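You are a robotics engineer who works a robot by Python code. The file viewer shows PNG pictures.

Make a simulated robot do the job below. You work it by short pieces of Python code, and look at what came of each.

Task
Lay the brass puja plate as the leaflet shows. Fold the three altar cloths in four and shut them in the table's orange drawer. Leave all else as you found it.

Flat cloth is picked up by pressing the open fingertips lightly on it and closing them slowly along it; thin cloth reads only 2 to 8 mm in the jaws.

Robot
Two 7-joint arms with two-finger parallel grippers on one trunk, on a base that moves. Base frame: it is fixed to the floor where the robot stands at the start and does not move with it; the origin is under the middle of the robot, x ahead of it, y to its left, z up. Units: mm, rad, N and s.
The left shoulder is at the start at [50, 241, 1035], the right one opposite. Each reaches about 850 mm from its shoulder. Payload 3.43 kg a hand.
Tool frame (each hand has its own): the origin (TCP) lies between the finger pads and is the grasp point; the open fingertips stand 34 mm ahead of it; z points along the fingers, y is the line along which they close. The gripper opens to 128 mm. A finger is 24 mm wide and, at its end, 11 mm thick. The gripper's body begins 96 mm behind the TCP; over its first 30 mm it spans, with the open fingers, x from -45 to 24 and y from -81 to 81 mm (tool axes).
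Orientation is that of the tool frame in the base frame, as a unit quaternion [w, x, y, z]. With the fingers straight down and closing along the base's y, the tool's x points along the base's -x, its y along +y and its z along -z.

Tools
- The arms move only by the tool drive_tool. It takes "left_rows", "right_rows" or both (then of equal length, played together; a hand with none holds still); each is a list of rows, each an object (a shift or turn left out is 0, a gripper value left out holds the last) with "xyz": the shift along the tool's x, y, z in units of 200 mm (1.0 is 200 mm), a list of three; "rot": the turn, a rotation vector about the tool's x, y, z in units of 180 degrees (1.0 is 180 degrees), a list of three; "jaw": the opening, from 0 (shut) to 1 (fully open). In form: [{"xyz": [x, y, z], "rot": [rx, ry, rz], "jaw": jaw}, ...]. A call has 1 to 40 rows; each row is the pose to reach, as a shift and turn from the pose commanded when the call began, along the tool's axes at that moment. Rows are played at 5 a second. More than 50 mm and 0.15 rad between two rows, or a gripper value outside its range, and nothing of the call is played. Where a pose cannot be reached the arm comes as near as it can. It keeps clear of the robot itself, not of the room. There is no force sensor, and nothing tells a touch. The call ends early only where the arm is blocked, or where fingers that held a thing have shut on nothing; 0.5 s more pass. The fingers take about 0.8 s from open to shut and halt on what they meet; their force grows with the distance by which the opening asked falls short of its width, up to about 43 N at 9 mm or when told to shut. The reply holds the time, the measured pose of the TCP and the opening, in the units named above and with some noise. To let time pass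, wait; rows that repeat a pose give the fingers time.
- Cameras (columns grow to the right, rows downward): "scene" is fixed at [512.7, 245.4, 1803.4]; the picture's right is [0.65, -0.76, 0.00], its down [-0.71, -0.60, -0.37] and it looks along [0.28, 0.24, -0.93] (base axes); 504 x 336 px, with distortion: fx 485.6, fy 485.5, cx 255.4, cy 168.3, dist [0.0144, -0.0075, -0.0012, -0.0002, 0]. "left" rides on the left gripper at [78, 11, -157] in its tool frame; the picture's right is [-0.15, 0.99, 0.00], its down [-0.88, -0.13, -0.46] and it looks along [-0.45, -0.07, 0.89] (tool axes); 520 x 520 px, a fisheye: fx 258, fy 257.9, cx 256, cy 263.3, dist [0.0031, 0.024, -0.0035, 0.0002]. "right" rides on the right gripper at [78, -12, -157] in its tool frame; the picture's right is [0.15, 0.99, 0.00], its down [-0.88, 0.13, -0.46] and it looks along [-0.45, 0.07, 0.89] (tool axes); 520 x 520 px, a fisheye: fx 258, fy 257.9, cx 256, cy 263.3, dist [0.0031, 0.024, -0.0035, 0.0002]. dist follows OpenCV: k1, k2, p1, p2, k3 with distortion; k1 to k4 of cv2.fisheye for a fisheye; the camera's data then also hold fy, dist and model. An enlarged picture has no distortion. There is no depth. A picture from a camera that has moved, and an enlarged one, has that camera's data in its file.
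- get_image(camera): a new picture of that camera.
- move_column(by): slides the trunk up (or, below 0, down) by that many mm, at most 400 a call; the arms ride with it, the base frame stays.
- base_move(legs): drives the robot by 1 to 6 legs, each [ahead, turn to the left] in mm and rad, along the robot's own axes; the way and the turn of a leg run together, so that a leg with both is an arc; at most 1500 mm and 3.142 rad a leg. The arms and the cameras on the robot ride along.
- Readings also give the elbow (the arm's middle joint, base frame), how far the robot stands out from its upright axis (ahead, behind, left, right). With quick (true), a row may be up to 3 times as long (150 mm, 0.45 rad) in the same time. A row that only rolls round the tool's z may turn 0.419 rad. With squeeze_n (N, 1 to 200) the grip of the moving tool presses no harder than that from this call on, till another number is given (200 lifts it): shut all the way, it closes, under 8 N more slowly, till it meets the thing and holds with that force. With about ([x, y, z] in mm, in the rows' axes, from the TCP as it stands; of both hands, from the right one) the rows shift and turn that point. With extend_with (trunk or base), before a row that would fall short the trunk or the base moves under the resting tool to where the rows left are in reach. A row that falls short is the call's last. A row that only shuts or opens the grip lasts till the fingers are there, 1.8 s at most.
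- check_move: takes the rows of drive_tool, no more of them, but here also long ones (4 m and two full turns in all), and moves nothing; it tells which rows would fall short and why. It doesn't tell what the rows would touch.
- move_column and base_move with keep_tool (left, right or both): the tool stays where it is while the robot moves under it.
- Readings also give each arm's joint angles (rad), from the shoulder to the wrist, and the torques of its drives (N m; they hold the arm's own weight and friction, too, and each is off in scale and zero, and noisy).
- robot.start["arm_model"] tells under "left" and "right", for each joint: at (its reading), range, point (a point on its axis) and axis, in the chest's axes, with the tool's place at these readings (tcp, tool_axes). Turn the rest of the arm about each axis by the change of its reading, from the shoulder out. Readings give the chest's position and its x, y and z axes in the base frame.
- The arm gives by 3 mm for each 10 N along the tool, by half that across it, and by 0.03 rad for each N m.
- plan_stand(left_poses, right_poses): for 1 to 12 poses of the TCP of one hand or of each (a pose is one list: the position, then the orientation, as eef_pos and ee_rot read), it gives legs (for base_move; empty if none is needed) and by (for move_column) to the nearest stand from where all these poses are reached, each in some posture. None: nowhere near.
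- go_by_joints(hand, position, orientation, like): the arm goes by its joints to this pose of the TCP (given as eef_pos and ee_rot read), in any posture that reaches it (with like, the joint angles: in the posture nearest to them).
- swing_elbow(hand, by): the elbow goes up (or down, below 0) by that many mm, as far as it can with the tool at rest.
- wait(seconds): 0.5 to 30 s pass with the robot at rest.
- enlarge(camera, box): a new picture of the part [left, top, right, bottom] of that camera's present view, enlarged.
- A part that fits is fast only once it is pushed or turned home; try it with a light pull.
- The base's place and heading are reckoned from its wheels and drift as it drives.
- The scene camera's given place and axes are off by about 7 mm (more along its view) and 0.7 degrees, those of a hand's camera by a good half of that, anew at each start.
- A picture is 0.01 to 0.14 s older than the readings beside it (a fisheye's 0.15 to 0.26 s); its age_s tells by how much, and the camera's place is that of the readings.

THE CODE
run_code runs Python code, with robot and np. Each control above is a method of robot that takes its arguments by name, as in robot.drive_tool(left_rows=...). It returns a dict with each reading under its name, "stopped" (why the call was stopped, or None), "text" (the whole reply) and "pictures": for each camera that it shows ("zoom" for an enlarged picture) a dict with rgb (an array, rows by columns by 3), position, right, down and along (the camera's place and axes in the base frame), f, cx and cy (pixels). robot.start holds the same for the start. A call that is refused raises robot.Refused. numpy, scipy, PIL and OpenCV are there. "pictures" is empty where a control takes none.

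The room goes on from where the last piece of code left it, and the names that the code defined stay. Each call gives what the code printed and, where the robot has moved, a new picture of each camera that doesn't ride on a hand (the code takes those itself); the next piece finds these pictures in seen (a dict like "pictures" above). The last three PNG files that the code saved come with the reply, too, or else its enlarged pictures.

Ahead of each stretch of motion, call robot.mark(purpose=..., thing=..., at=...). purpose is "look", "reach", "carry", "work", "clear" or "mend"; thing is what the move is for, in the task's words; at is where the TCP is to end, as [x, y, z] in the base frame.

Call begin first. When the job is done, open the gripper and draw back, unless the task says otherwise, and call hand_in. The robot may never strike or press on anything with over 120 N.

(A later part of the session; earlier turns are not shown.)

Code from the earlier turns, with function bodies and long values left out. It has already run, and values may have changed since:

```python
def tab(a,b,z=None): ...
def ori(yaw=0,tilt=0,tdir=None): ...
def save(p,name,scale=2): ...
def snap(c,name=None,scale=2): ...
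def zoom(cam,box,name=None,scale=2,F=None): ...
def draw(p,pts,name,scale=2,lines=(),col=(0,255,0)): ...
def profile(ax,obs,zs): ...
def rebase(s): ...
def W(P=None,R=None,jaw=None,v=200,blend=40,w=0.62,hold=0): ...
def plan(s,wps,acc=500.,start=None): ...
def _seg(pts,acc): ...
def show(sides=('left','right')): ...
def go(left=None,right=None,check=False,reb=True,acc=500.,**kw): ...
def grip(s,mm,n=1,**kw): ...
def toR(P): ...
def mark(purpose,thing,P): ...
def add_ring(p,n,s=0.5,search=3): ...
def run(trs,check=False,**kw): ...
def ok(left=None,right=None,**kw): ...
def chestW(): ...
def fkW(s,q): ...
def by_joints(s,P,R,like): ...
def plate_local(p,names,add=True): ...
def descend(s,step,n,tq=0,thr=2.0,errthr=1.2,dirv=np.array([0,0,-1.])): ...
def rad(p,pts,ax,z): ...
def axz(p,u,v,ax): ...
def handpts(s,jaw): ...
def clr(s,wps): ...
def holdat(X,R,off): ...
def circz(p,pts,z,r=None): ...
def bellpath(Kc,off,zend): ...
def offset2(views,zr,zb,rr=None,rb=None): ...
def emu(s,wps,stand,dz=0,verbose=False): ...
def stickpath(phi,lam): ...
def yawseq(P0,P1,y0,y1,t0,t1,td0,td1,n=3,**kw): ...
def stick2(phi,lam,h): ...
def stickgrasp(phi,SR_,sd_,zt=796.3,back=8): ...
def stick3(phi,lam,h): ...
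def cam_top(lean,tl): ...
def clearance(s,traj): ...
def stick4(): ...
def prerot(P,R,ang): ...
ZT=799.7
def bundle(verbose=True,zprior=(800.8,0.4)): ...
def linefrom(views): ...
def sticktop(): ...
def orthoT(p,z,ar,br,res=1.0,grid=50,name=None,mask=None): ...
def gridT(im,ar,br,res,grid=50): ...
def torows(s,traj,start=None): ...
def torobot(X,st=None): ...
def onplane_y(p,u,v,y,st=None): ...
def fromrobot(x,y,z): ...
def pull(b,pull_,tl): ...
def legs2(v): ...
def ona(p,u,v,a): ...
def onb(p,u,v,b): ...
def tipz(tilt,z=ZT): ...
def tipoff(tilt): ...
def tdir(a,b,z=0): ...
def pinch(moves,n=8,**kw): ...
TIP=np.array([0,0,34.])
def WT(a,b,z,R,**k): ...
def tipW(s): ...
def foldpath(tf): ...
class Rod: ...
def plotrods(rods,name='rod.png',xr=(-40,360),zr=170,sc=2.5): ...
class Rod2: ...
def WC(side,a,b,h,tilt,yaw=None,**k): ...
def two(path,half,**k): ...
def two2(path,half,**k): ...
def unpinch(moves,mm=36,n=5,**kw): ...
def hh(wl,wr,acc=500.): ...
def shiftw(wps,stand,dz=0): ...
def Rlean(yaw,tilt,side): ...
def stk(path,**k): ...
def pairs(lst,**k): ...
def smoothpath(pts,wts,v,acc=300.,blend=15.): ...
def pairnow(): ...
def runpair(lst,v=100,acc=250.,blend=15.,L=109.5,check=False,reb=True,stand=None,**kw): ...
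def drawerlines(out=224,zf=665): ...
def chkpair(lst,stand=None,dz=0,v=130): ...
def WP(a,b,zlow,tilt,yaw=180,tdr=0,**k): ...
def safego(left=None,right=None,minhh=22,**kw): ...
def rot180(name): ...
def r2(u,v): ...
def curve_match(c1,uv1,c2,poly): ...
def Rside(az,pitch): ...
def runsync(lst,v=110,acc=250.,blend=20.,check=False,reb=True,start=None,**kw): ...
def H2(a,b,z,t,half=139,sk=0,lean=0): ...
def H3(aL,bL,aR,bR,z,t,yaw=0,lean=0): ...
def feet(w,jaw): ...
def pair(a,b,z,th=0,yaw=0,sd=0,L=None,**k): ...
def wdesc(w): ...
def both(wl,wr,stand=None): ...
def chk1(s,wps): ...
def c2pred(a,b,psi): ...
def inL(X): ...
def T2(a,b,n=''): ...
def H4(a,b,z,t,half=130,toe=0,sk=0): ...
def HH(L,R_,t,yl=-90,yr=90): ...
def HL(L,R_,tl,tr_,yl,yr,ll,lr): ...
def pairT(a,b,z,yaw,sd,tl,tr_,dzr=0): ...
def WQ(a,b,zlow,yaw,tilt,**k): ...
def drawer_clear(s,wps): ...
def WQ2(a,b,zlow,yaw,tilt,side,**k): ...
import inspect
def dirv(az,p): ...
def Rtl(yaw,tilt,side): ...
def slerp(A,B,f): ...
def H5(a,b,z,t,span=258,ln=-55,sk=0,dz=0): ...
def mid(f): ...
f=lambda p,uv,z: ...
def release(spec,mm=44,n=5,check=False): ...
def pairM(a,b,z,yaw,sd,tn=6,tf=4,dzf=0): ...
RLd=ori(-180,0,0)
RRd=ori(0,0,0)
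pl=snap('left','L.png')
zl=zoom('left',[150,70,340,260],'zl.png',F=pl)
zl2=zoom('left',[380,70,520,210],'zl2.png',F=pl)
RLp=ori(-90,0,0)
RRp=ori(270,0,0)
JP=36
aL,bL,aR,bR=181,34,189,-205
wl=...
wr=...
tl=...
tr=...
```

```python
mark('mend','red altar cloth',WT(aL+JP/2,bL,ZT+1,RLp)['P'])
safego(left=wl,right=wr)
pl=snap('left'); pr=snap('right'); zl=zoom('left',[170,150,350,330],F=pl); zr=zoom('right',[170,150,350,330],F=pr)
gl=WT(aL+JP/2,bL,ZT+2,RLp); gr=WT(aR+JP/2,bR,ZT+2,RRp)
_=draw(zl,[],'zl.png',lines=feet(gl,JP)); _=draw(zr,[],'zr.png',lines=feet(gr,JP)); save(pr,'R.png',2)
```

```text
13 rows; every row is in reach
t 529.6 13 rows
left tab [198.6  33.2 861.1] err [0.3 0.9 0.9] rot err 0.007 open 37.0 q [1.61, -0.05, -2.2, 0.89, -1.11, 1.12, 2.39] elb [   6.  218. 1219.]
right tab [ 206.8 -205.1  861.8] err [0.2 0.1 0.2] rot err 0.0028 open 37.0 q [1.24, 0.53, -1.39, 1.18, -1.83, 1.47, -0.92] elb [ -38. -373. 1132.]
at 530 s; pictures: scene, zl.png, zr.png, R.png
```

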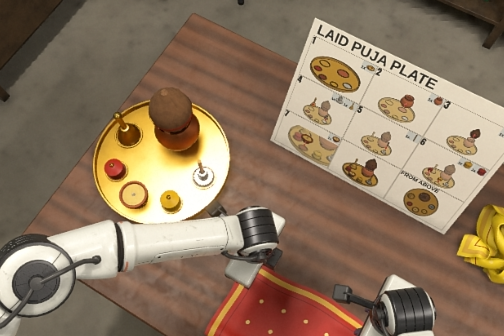

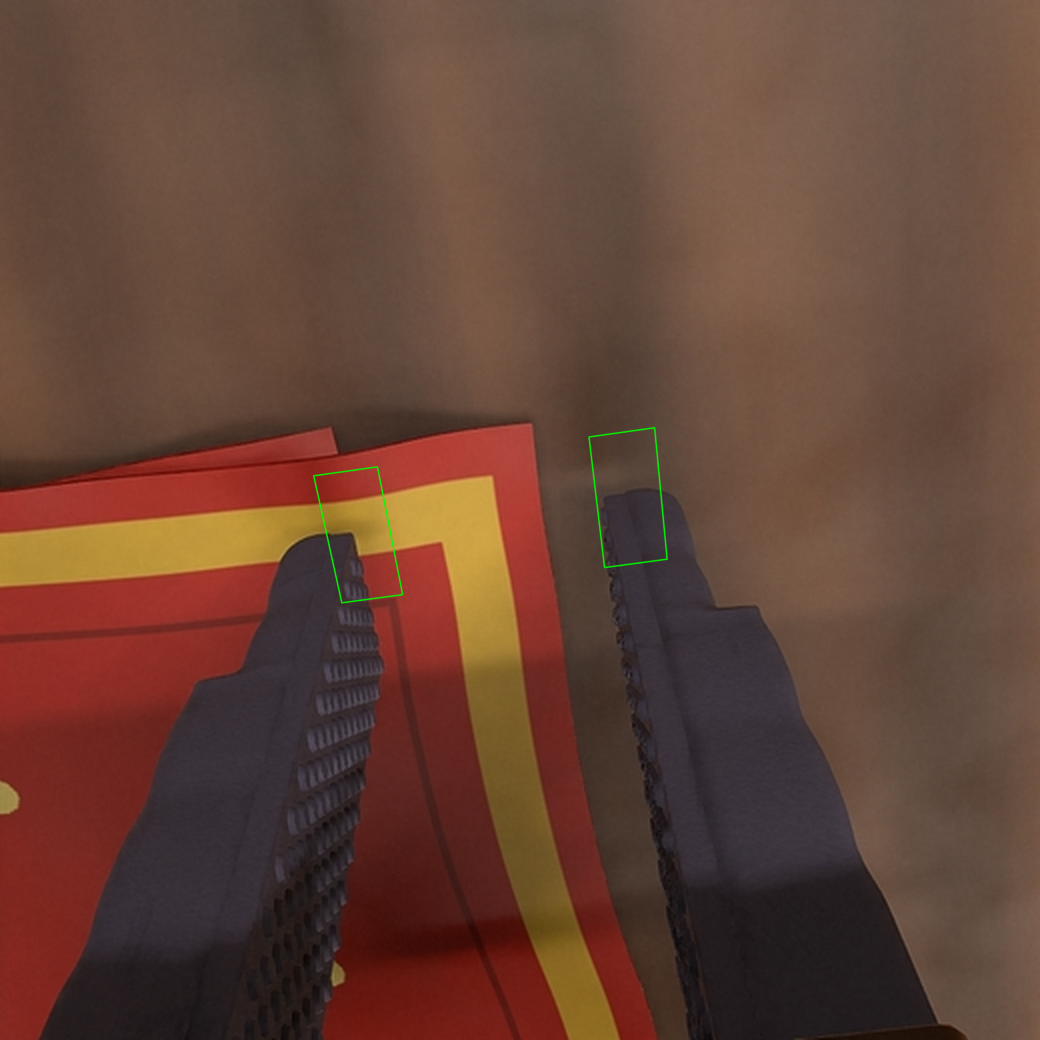

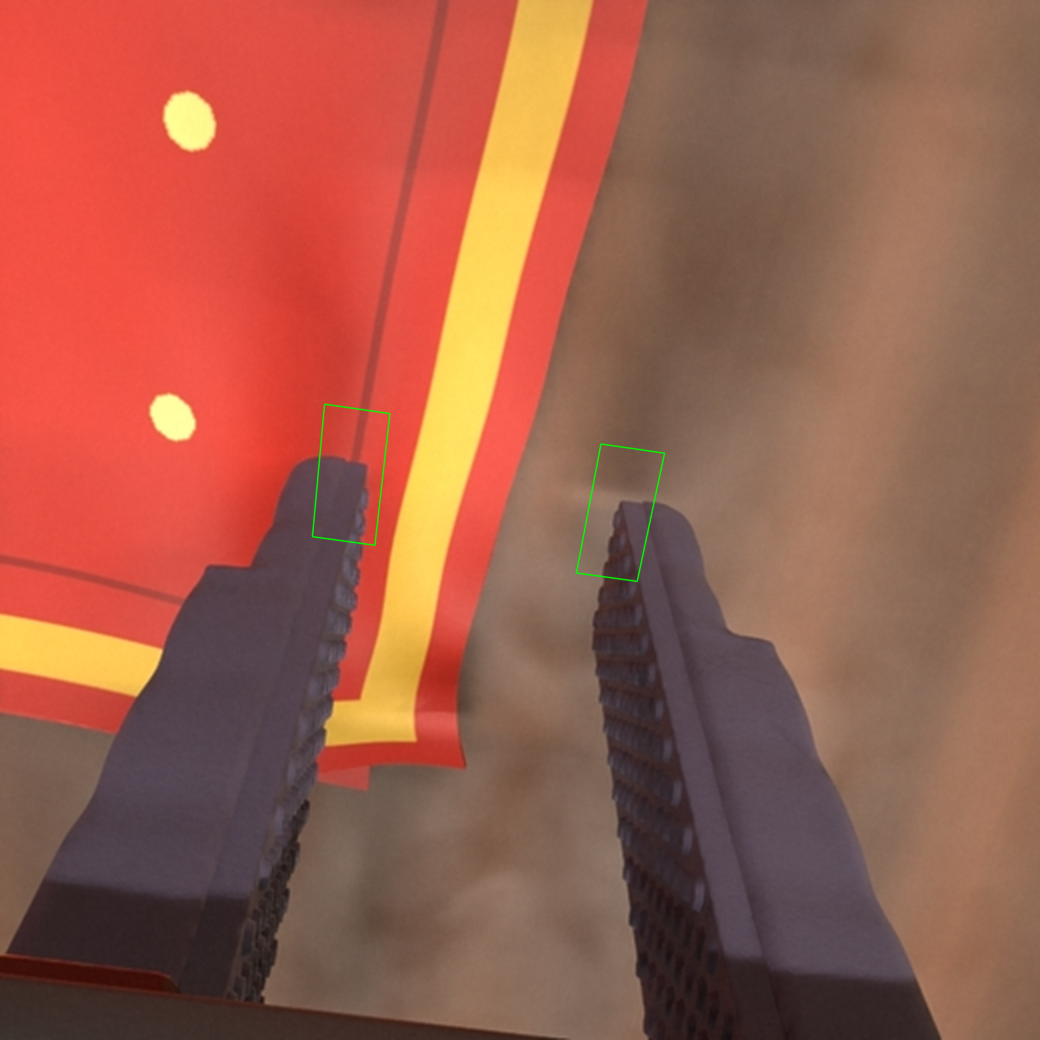

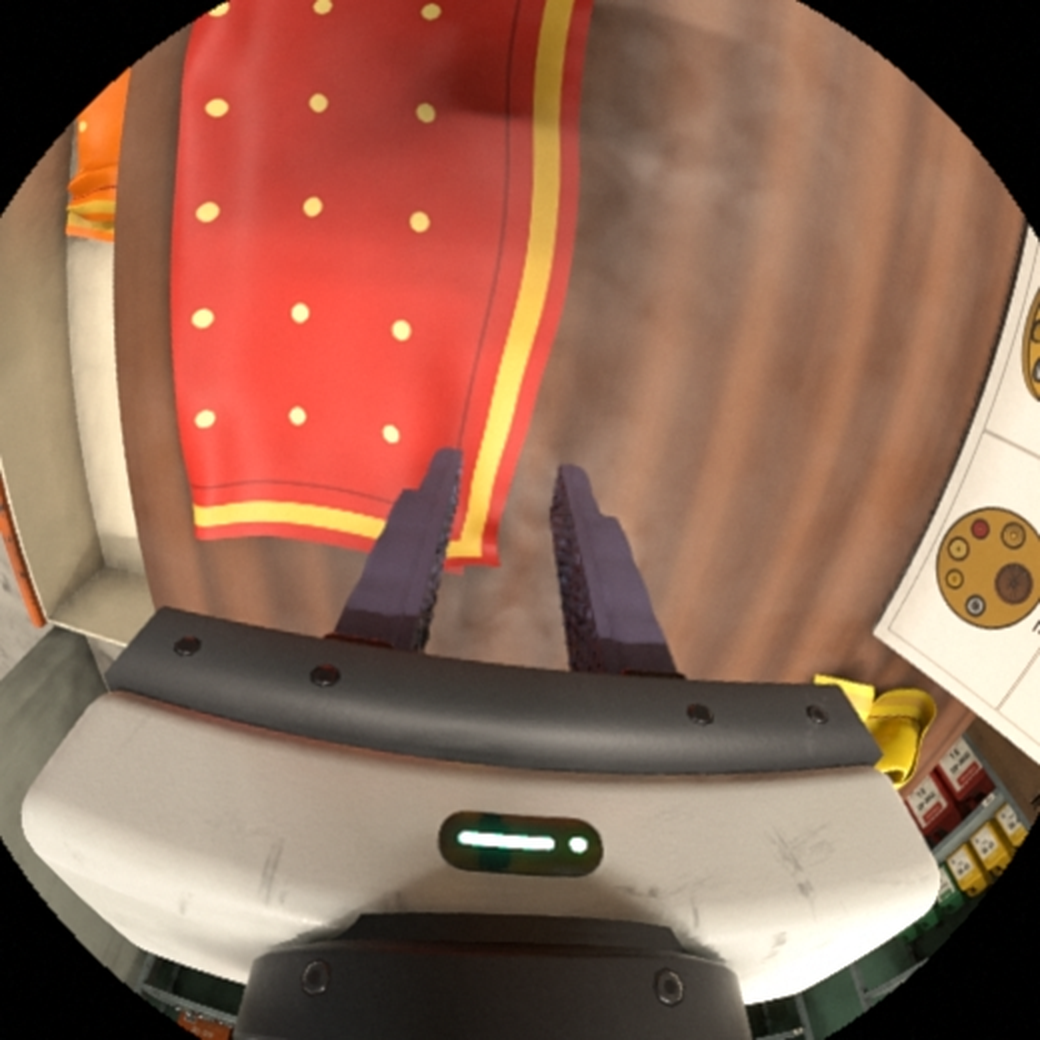

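```python
print('LR',f(zr,(367,789),801.5),'UR',f(zr,(466,767),806),'UL',f(zl,(531,423),802),'LL',f(zl,(331,428),804))
RLp=ori(-90,-3,0); RRp=ori(270,-3,0); aL,aR=179,190
wl=[WT(aL+JP/2,bL,ZT+0.9,RLp,v=50,blend=0)]; wr=[WT(aR+JP/2,bR,ZT+0.9,RRp,v=50,blend=0)]
safego(left=wl,right=wr)
pinch({'left':tdir(-17,0),'right':tdir(-17,0)},n=8)
pl=snap('left'); pr=snap('right'); zl=zoom('left',[190,180,330,320],'zl.png',F=pl); zr=zoom('right',[190,180,330,320],'zr.png',F=pr)
```

```text
LR [ 193.  -267.8  801.5] UR [ 210.9 -257.3  806. ] UL [207.8  49.8 802. ] LL [175.1  54.4 804. ]
3 rows; every row is in reach
t 530.6 3 rows
left tab [198.5  34.8 835.6] err [ 0.4 -0.8 -1. ] rot err 0.0065 open 37.0 q [1.51, -0.1, -2.18, 0.72, -1.09, 1.18, 2.28] elb [   4.  202. 1189.]
right tab [ 209.5 -204.8  835.7] err [ 0.3 -0.2 -1.1] rot err 0.0028 open 37.0 q [1.22, 0.45, -1.4, 1.02, -1.82, 1.46, -1.0] elb [ -31. -352. 1122.]
t 532.9 9 rows
left tab [182.9  34.1 835.8] err [-1.1 -0.2 -1.2] rot err 0.0055 open 2.2 q [1.55, -0.06, -2.2, 0.86, -1.1, 1.14, 2.36] elb [   6.  215. 1201.]
right tab [ 193.2 -203.8  836.1] err [-0.3 -1.2 -1.5] rot err 0.0055 open 1.4 q [1.2, 0.51, -1.4, 1.15, -1.83, 1.46, -0.94] elb [ -39. -368. 1121.]
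at 533 s; pictures: scene, zl.png, zr.png
```

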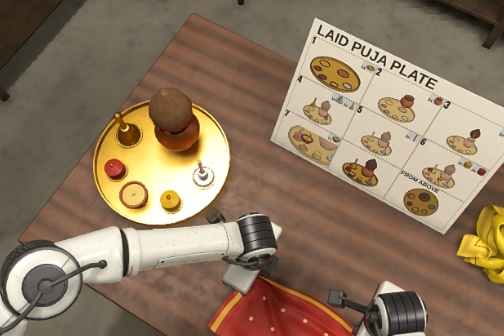

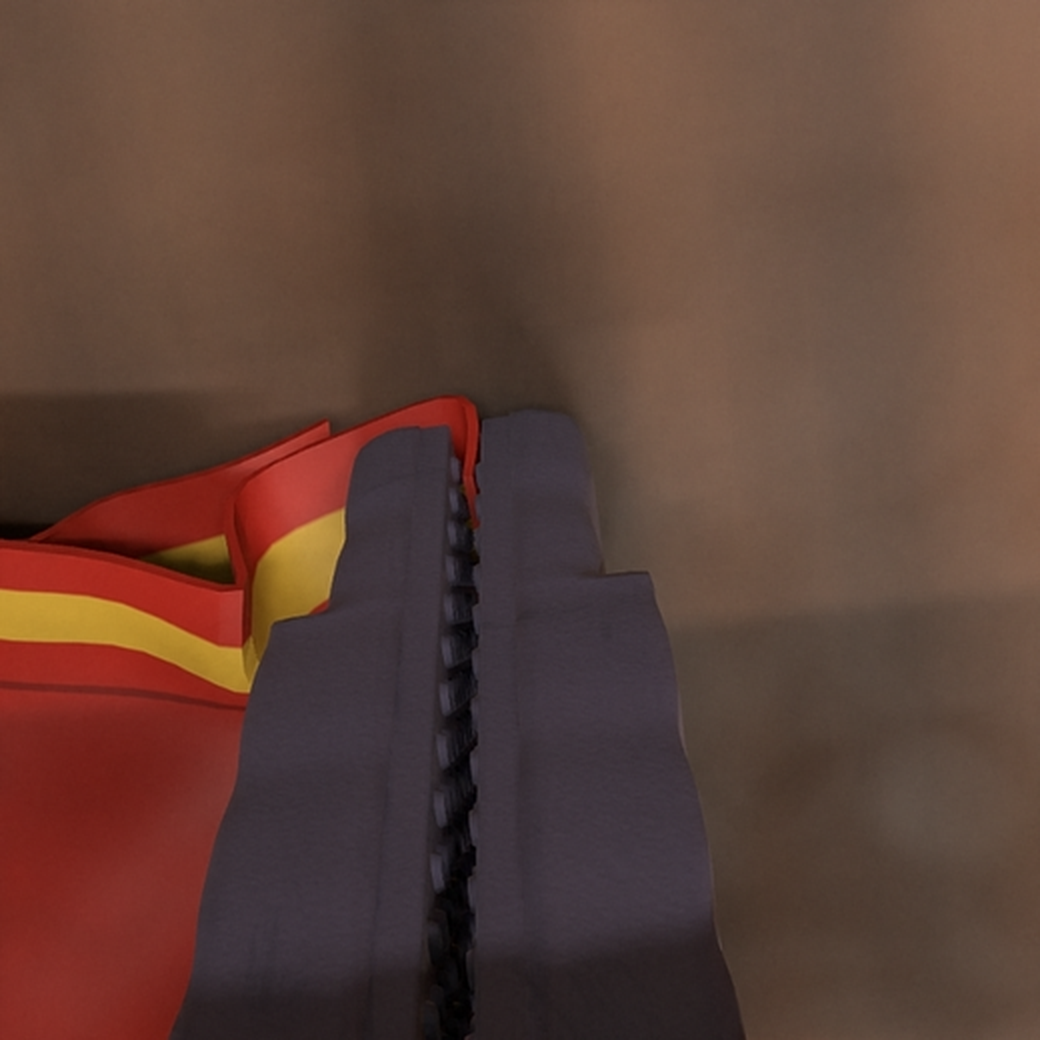

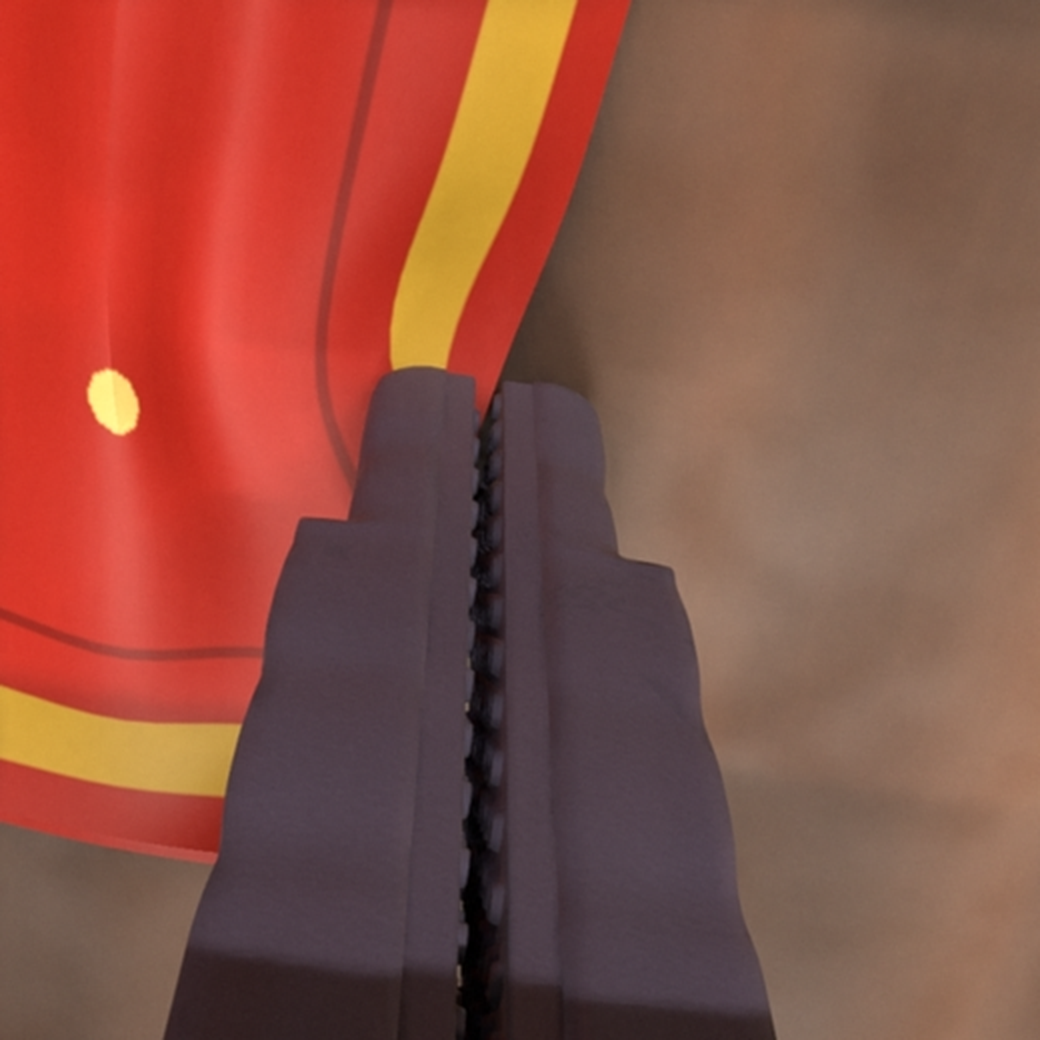

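```python
ps=snap('scene'); zs=zoom('scene',[240,250,380,336],'zs.png',F=ps); save(pr,'R.png',2); save(pl,'L.png',2)
```

```text
at 533 s; pictures: zs.png, R.png, L.png
```

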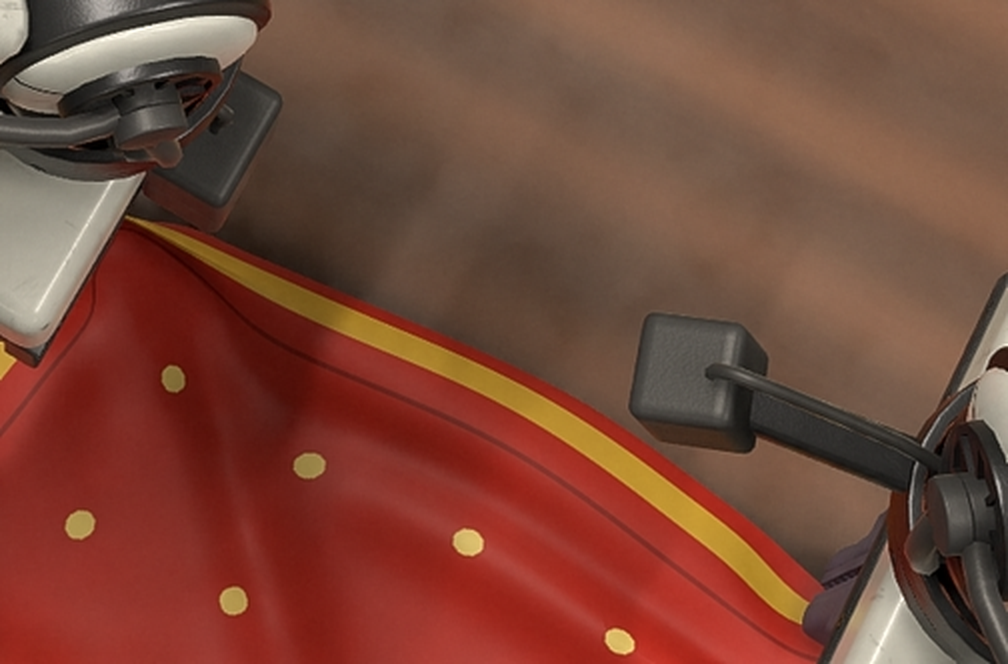

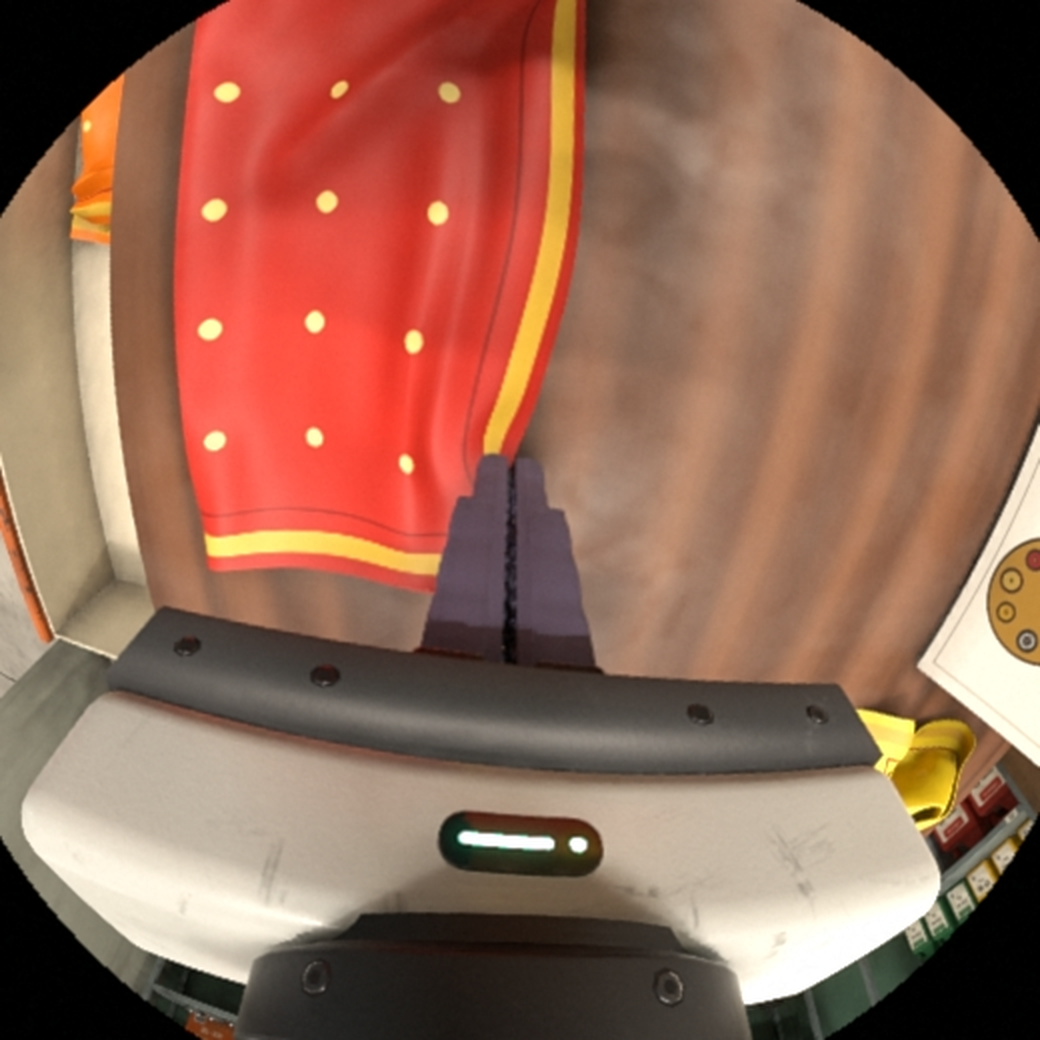

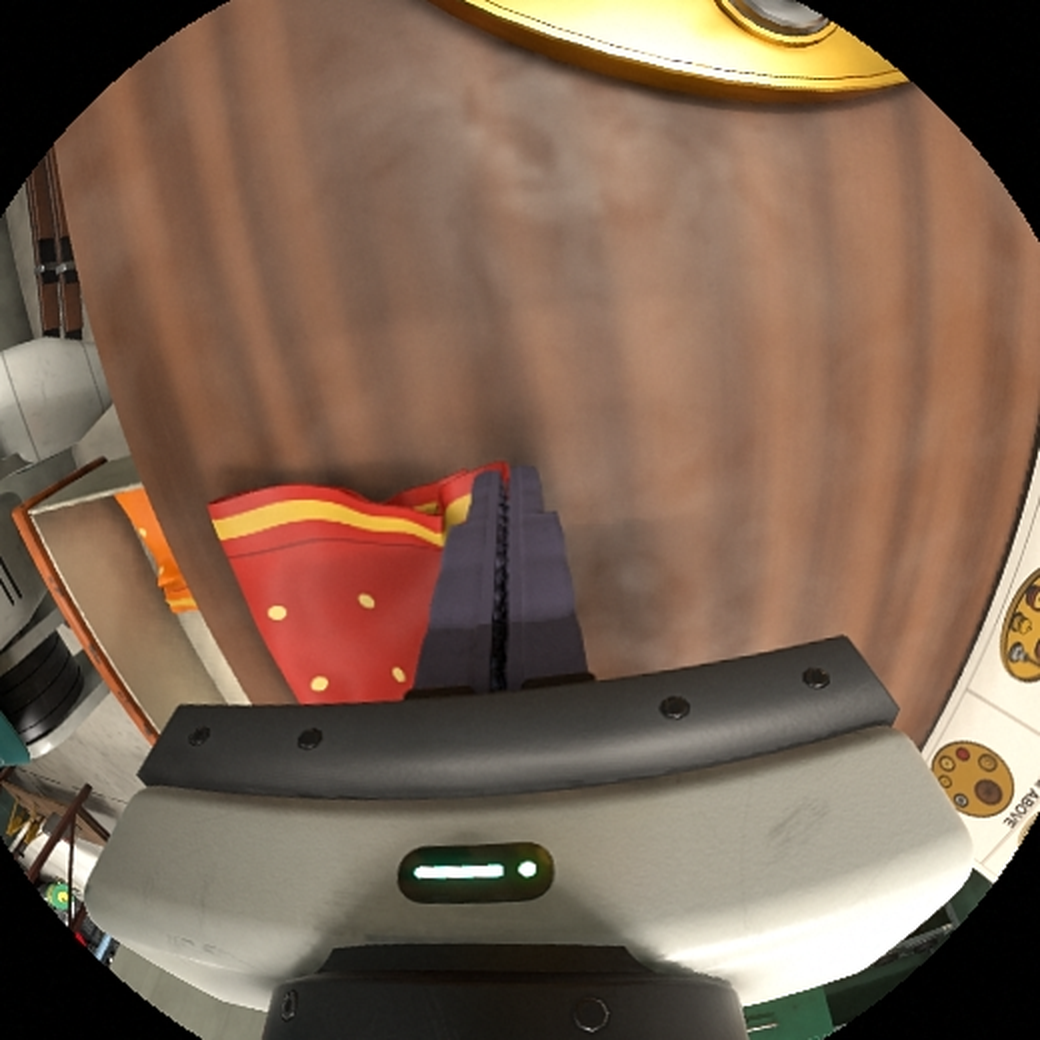

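```python
RRp=ori(270,-2,0)
mark('mend','red altar cloth',WT(200,-228,ZT+1,RRp)['P'])
safego(right=[WT(193,-205,815,RRp,jaw=14,v=80,blend=10),WT(203,-228,832,RRp,jaw=40,v=80,blend=0)])
pr=snap('right','R.png'); zr=zoom('right',[170,170,330,330],'zr.png',F=pr)
```

```text
3 rows; every row is in reach
t 534.0 3 rows
right tab [ 204.3 -228.9  864.2] err [-0.3  0.8  1.8] rot err 0.0082 open 39.6 q [1.25, 0.55, -1.39, 1.14, -1.8, 1.51, -0.99] elb [ -39. -379. 1135.]
at 534 s; pictures: scene, R.png, zr.png
```

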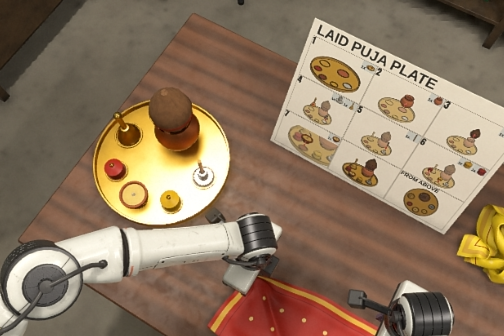

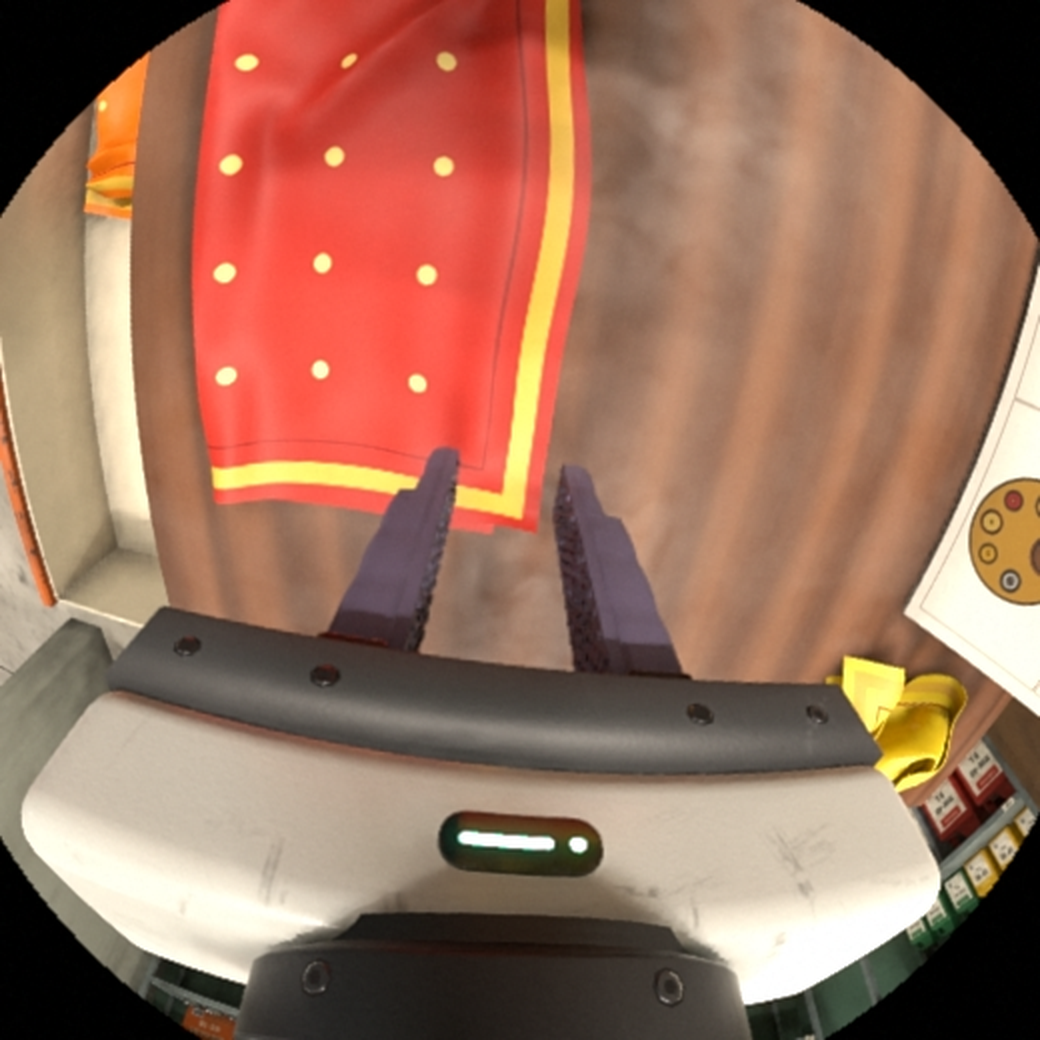

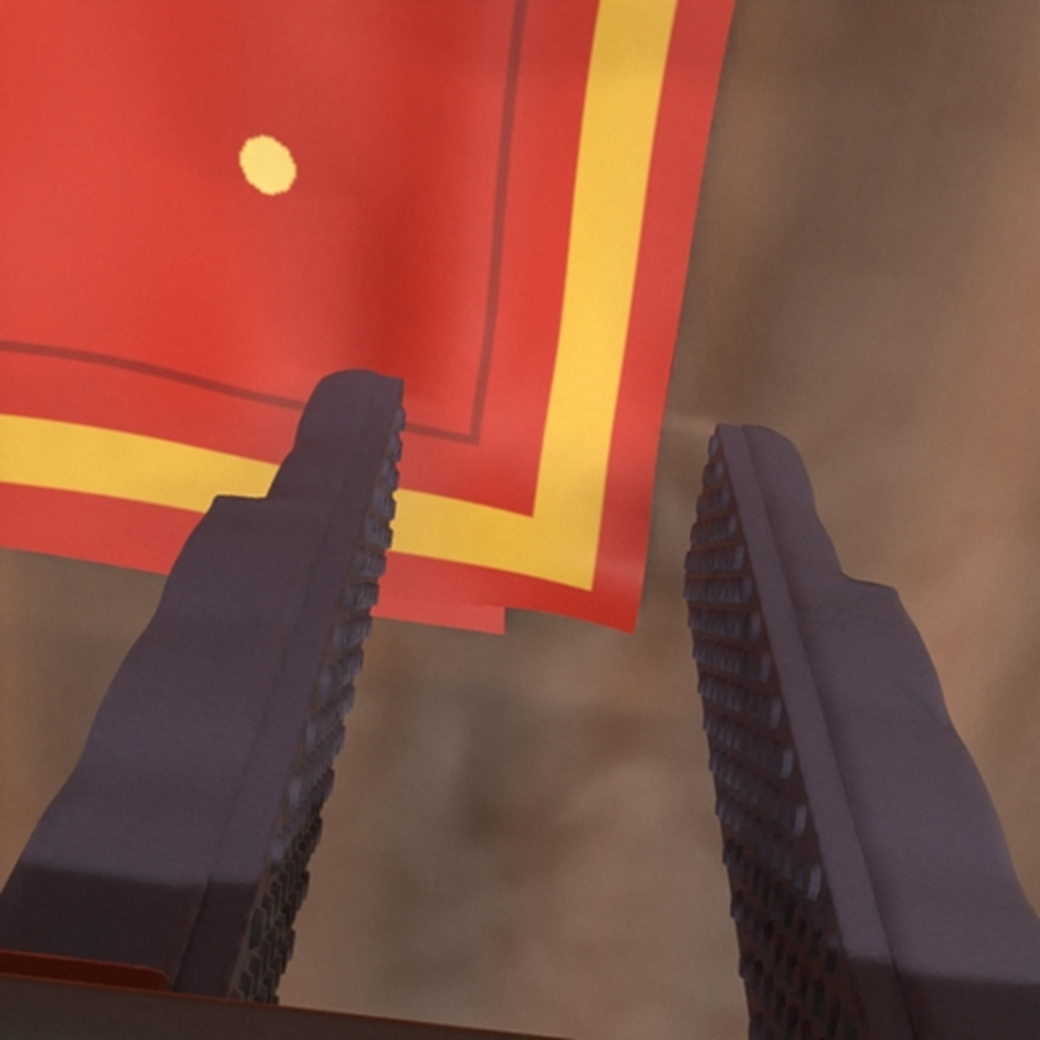

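```python
print('UR',f(zr,(635,632),801.5),'LR',f(zr,(504,634),801.5),f(zr,(380,618),801.5))
for uv in [(648,540),(672,380),(700,200),(735,0)]: print(f(zr,uv,801.5))
print('fold',f(pr,(215,503),810),f(pr,(193,300),810),f(pr,(205,120),810))
print('LL',f(zl,(329,421),803), tipW('left'))
```

```text
UR [ 220.7 -264.2  801.5] LR [ 199.9 -268.2  801.5] [ 179.7 -268.8  801.5]
[ 220.  -247.9  801.5]
[ 219.  -221.6  801.5]
[ 218.2 -195.   801.5]
[ 217.8 -168.4  801.5]
fold [  52.2 -270.9  810. ] [  45.1 -166.9  810. ] [ 44.7 -82.1 810. ]
LL [166.   48.2 803. ] [180.94830783  34.07422999 801.85198636]
at 534 s; pictures: none, as the robot has not moved
```

```python
RRp=ori(0,0,0); gR=(212.5,-233)
mark('mend','red altar cloth',WT(*gR,ZT+0.4,RRp)['P'])
if safego(right=[WT(gR[0],gR[1],826,RRp,jaw=34,v=80,w=0.72,blend=8),WT(*gR,ZT+0.4,RRp,v=45,blend=0)]) is not None:
    pr=snap('right'); zr=zoom('right',[170,170,330,330],'zr0.png',F=pr)
    pinch({'right':tdir(0,16)},n=9)
pr=snap('right','R.png'); zr=zoom('right',[170,170,330,330],'zr.png',F=pr)
```

```text
14 rows; every row is in reach
t 537.1 14 rows
right tab [ 212.5 -232.7  835.9] err [ 0.  -0.3 -1.8] rot err 0.0033 open 33.6 q [1.25, 0.55, -1.48, 1.1, -1.78, 1.38, -2.58] elb [ -39. -377. 1133.]
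t 544.2 10 rows
right tab [ 212.8 -218.2  836.1] err [-0.5  1.1 -2. ] rot err 0.0086 open 1.9 q [1.25, 0.52, -1.48, 1.11, -1.79, 1.38, -2.54] elb [ -36. -372. 1132.]
at 544 s; pictures: scene, zr0.png, R.png, zr.png
```

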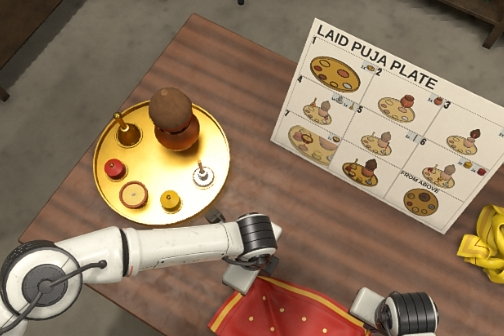

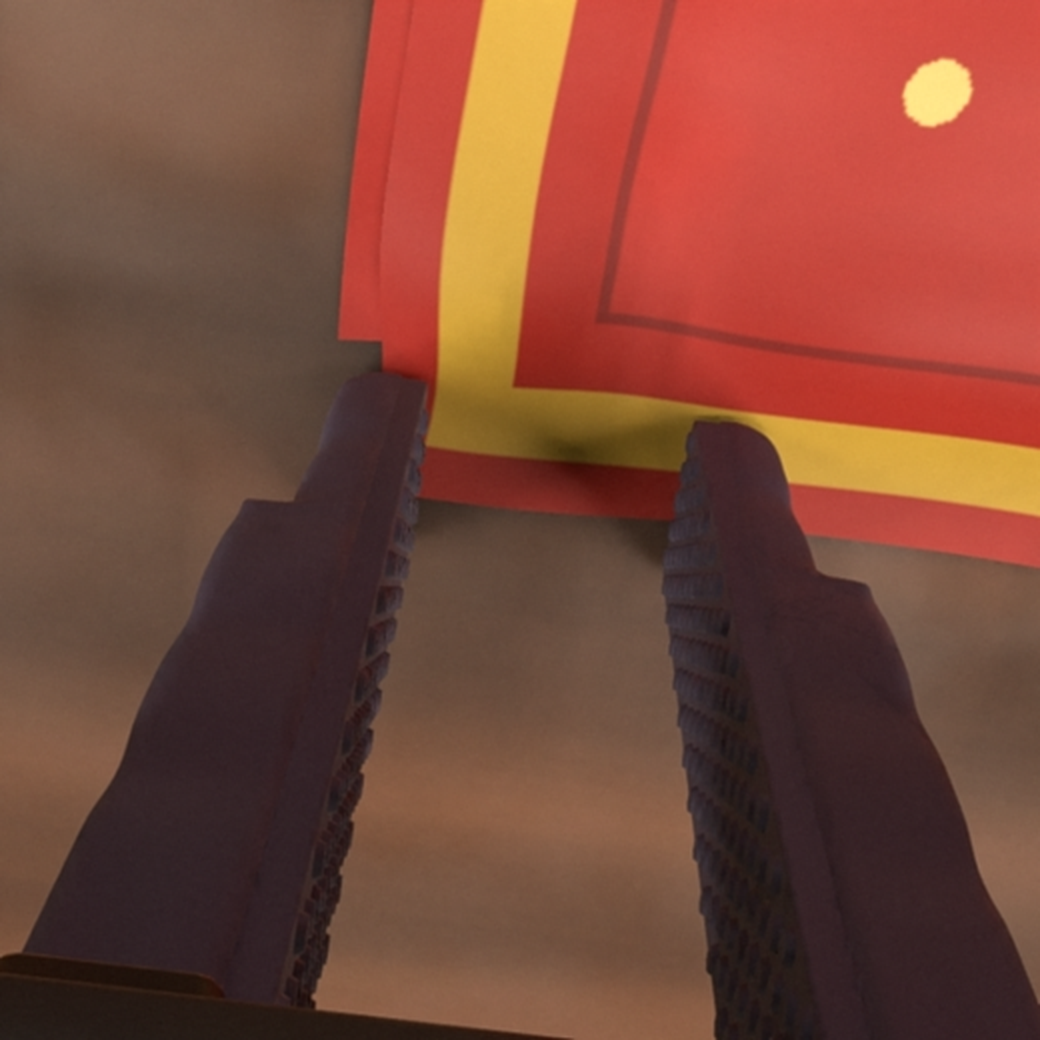

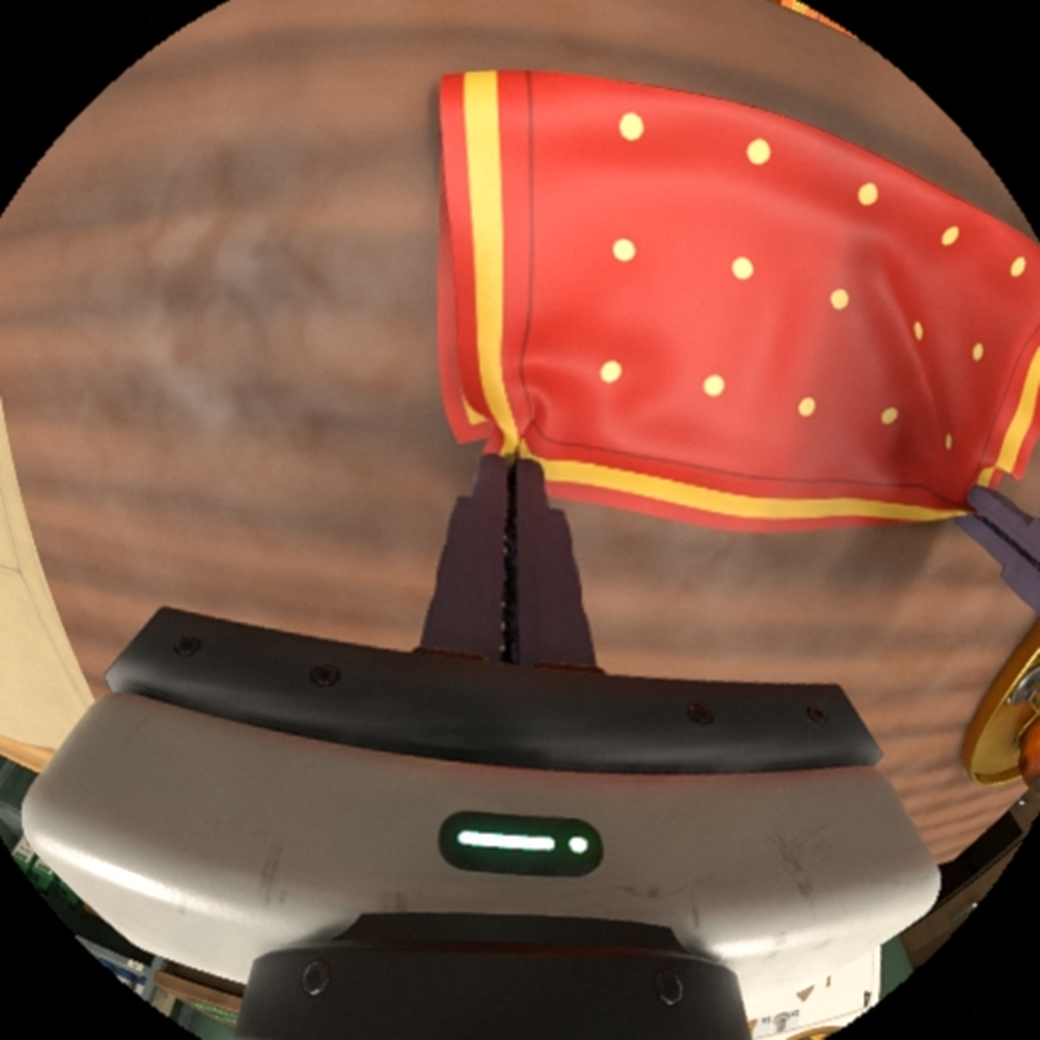

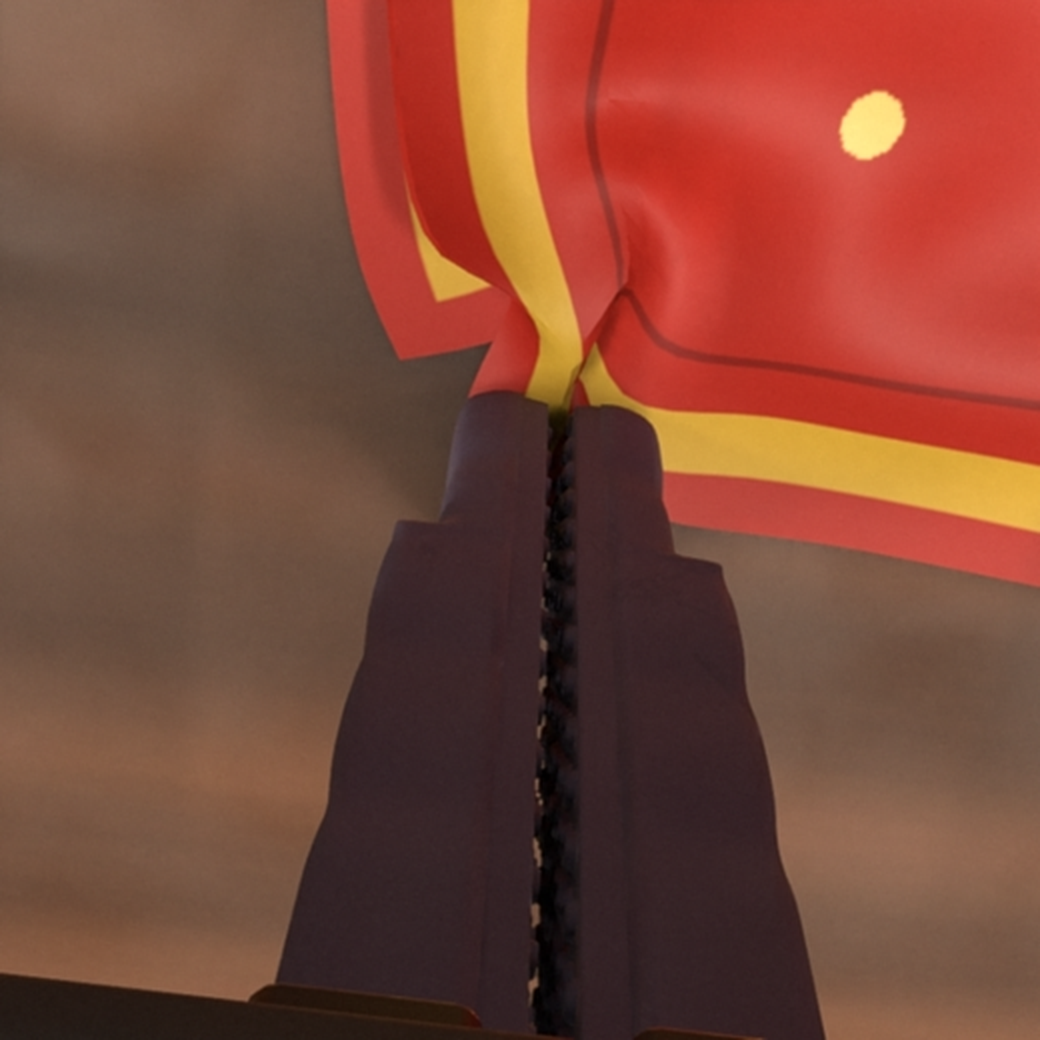

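```python
RLq=ori(-90,0,0)
peel=[((172,35,820),RLq,(200,-219,820),RRp),((125,36,872),RLq,(145,-220,876),RRp),((55,37,938),RLq,(72,-221,948),RRp),((20,38,932),ori(-90,3,0),(38,-222,940),ori(0,3,0))]
mark('mend','red altar cloth',holdat(tab(*peel[-1][0]),peel[-1][1],TIP))
runsync(peel,v=100,blend=12)
pl=snap('left'); pr=snap('right','R.png'); ps=snap('scene'); zl=zoom('left',[170,140,400,370],'zl.png',F=pl); zs=zoom('scene',[200,230,400,336],'zs.png',F=ps)
```

```text
span 255..261 hands 123 {'left': {'table': 5.1}, 'right': {'table': 5.6}}
15 rows; every row is in reach
t 547.8 15 rows
left tab [ 17.5  38.6 963.5] err [ 0.8 -0.4  2.5] rot err 0.0033 open 2.2 q [2.21, 0.09, -2.28, 1.93, -1.1, 0.84, 3.0] elb [ -46.  260. 1390.]
right tab [  36.9 -221.2  972.9] err [-0.5 -0.9  1.1] rot err 0.0084 open 1.9 q [1.38, 1.0, -1.38, 2.12, -1.68, 1.63, -2.04] elb [-120. -484. 1186.]
at 548 s; pictures: scene, R.png, zl.png, zs.png
```

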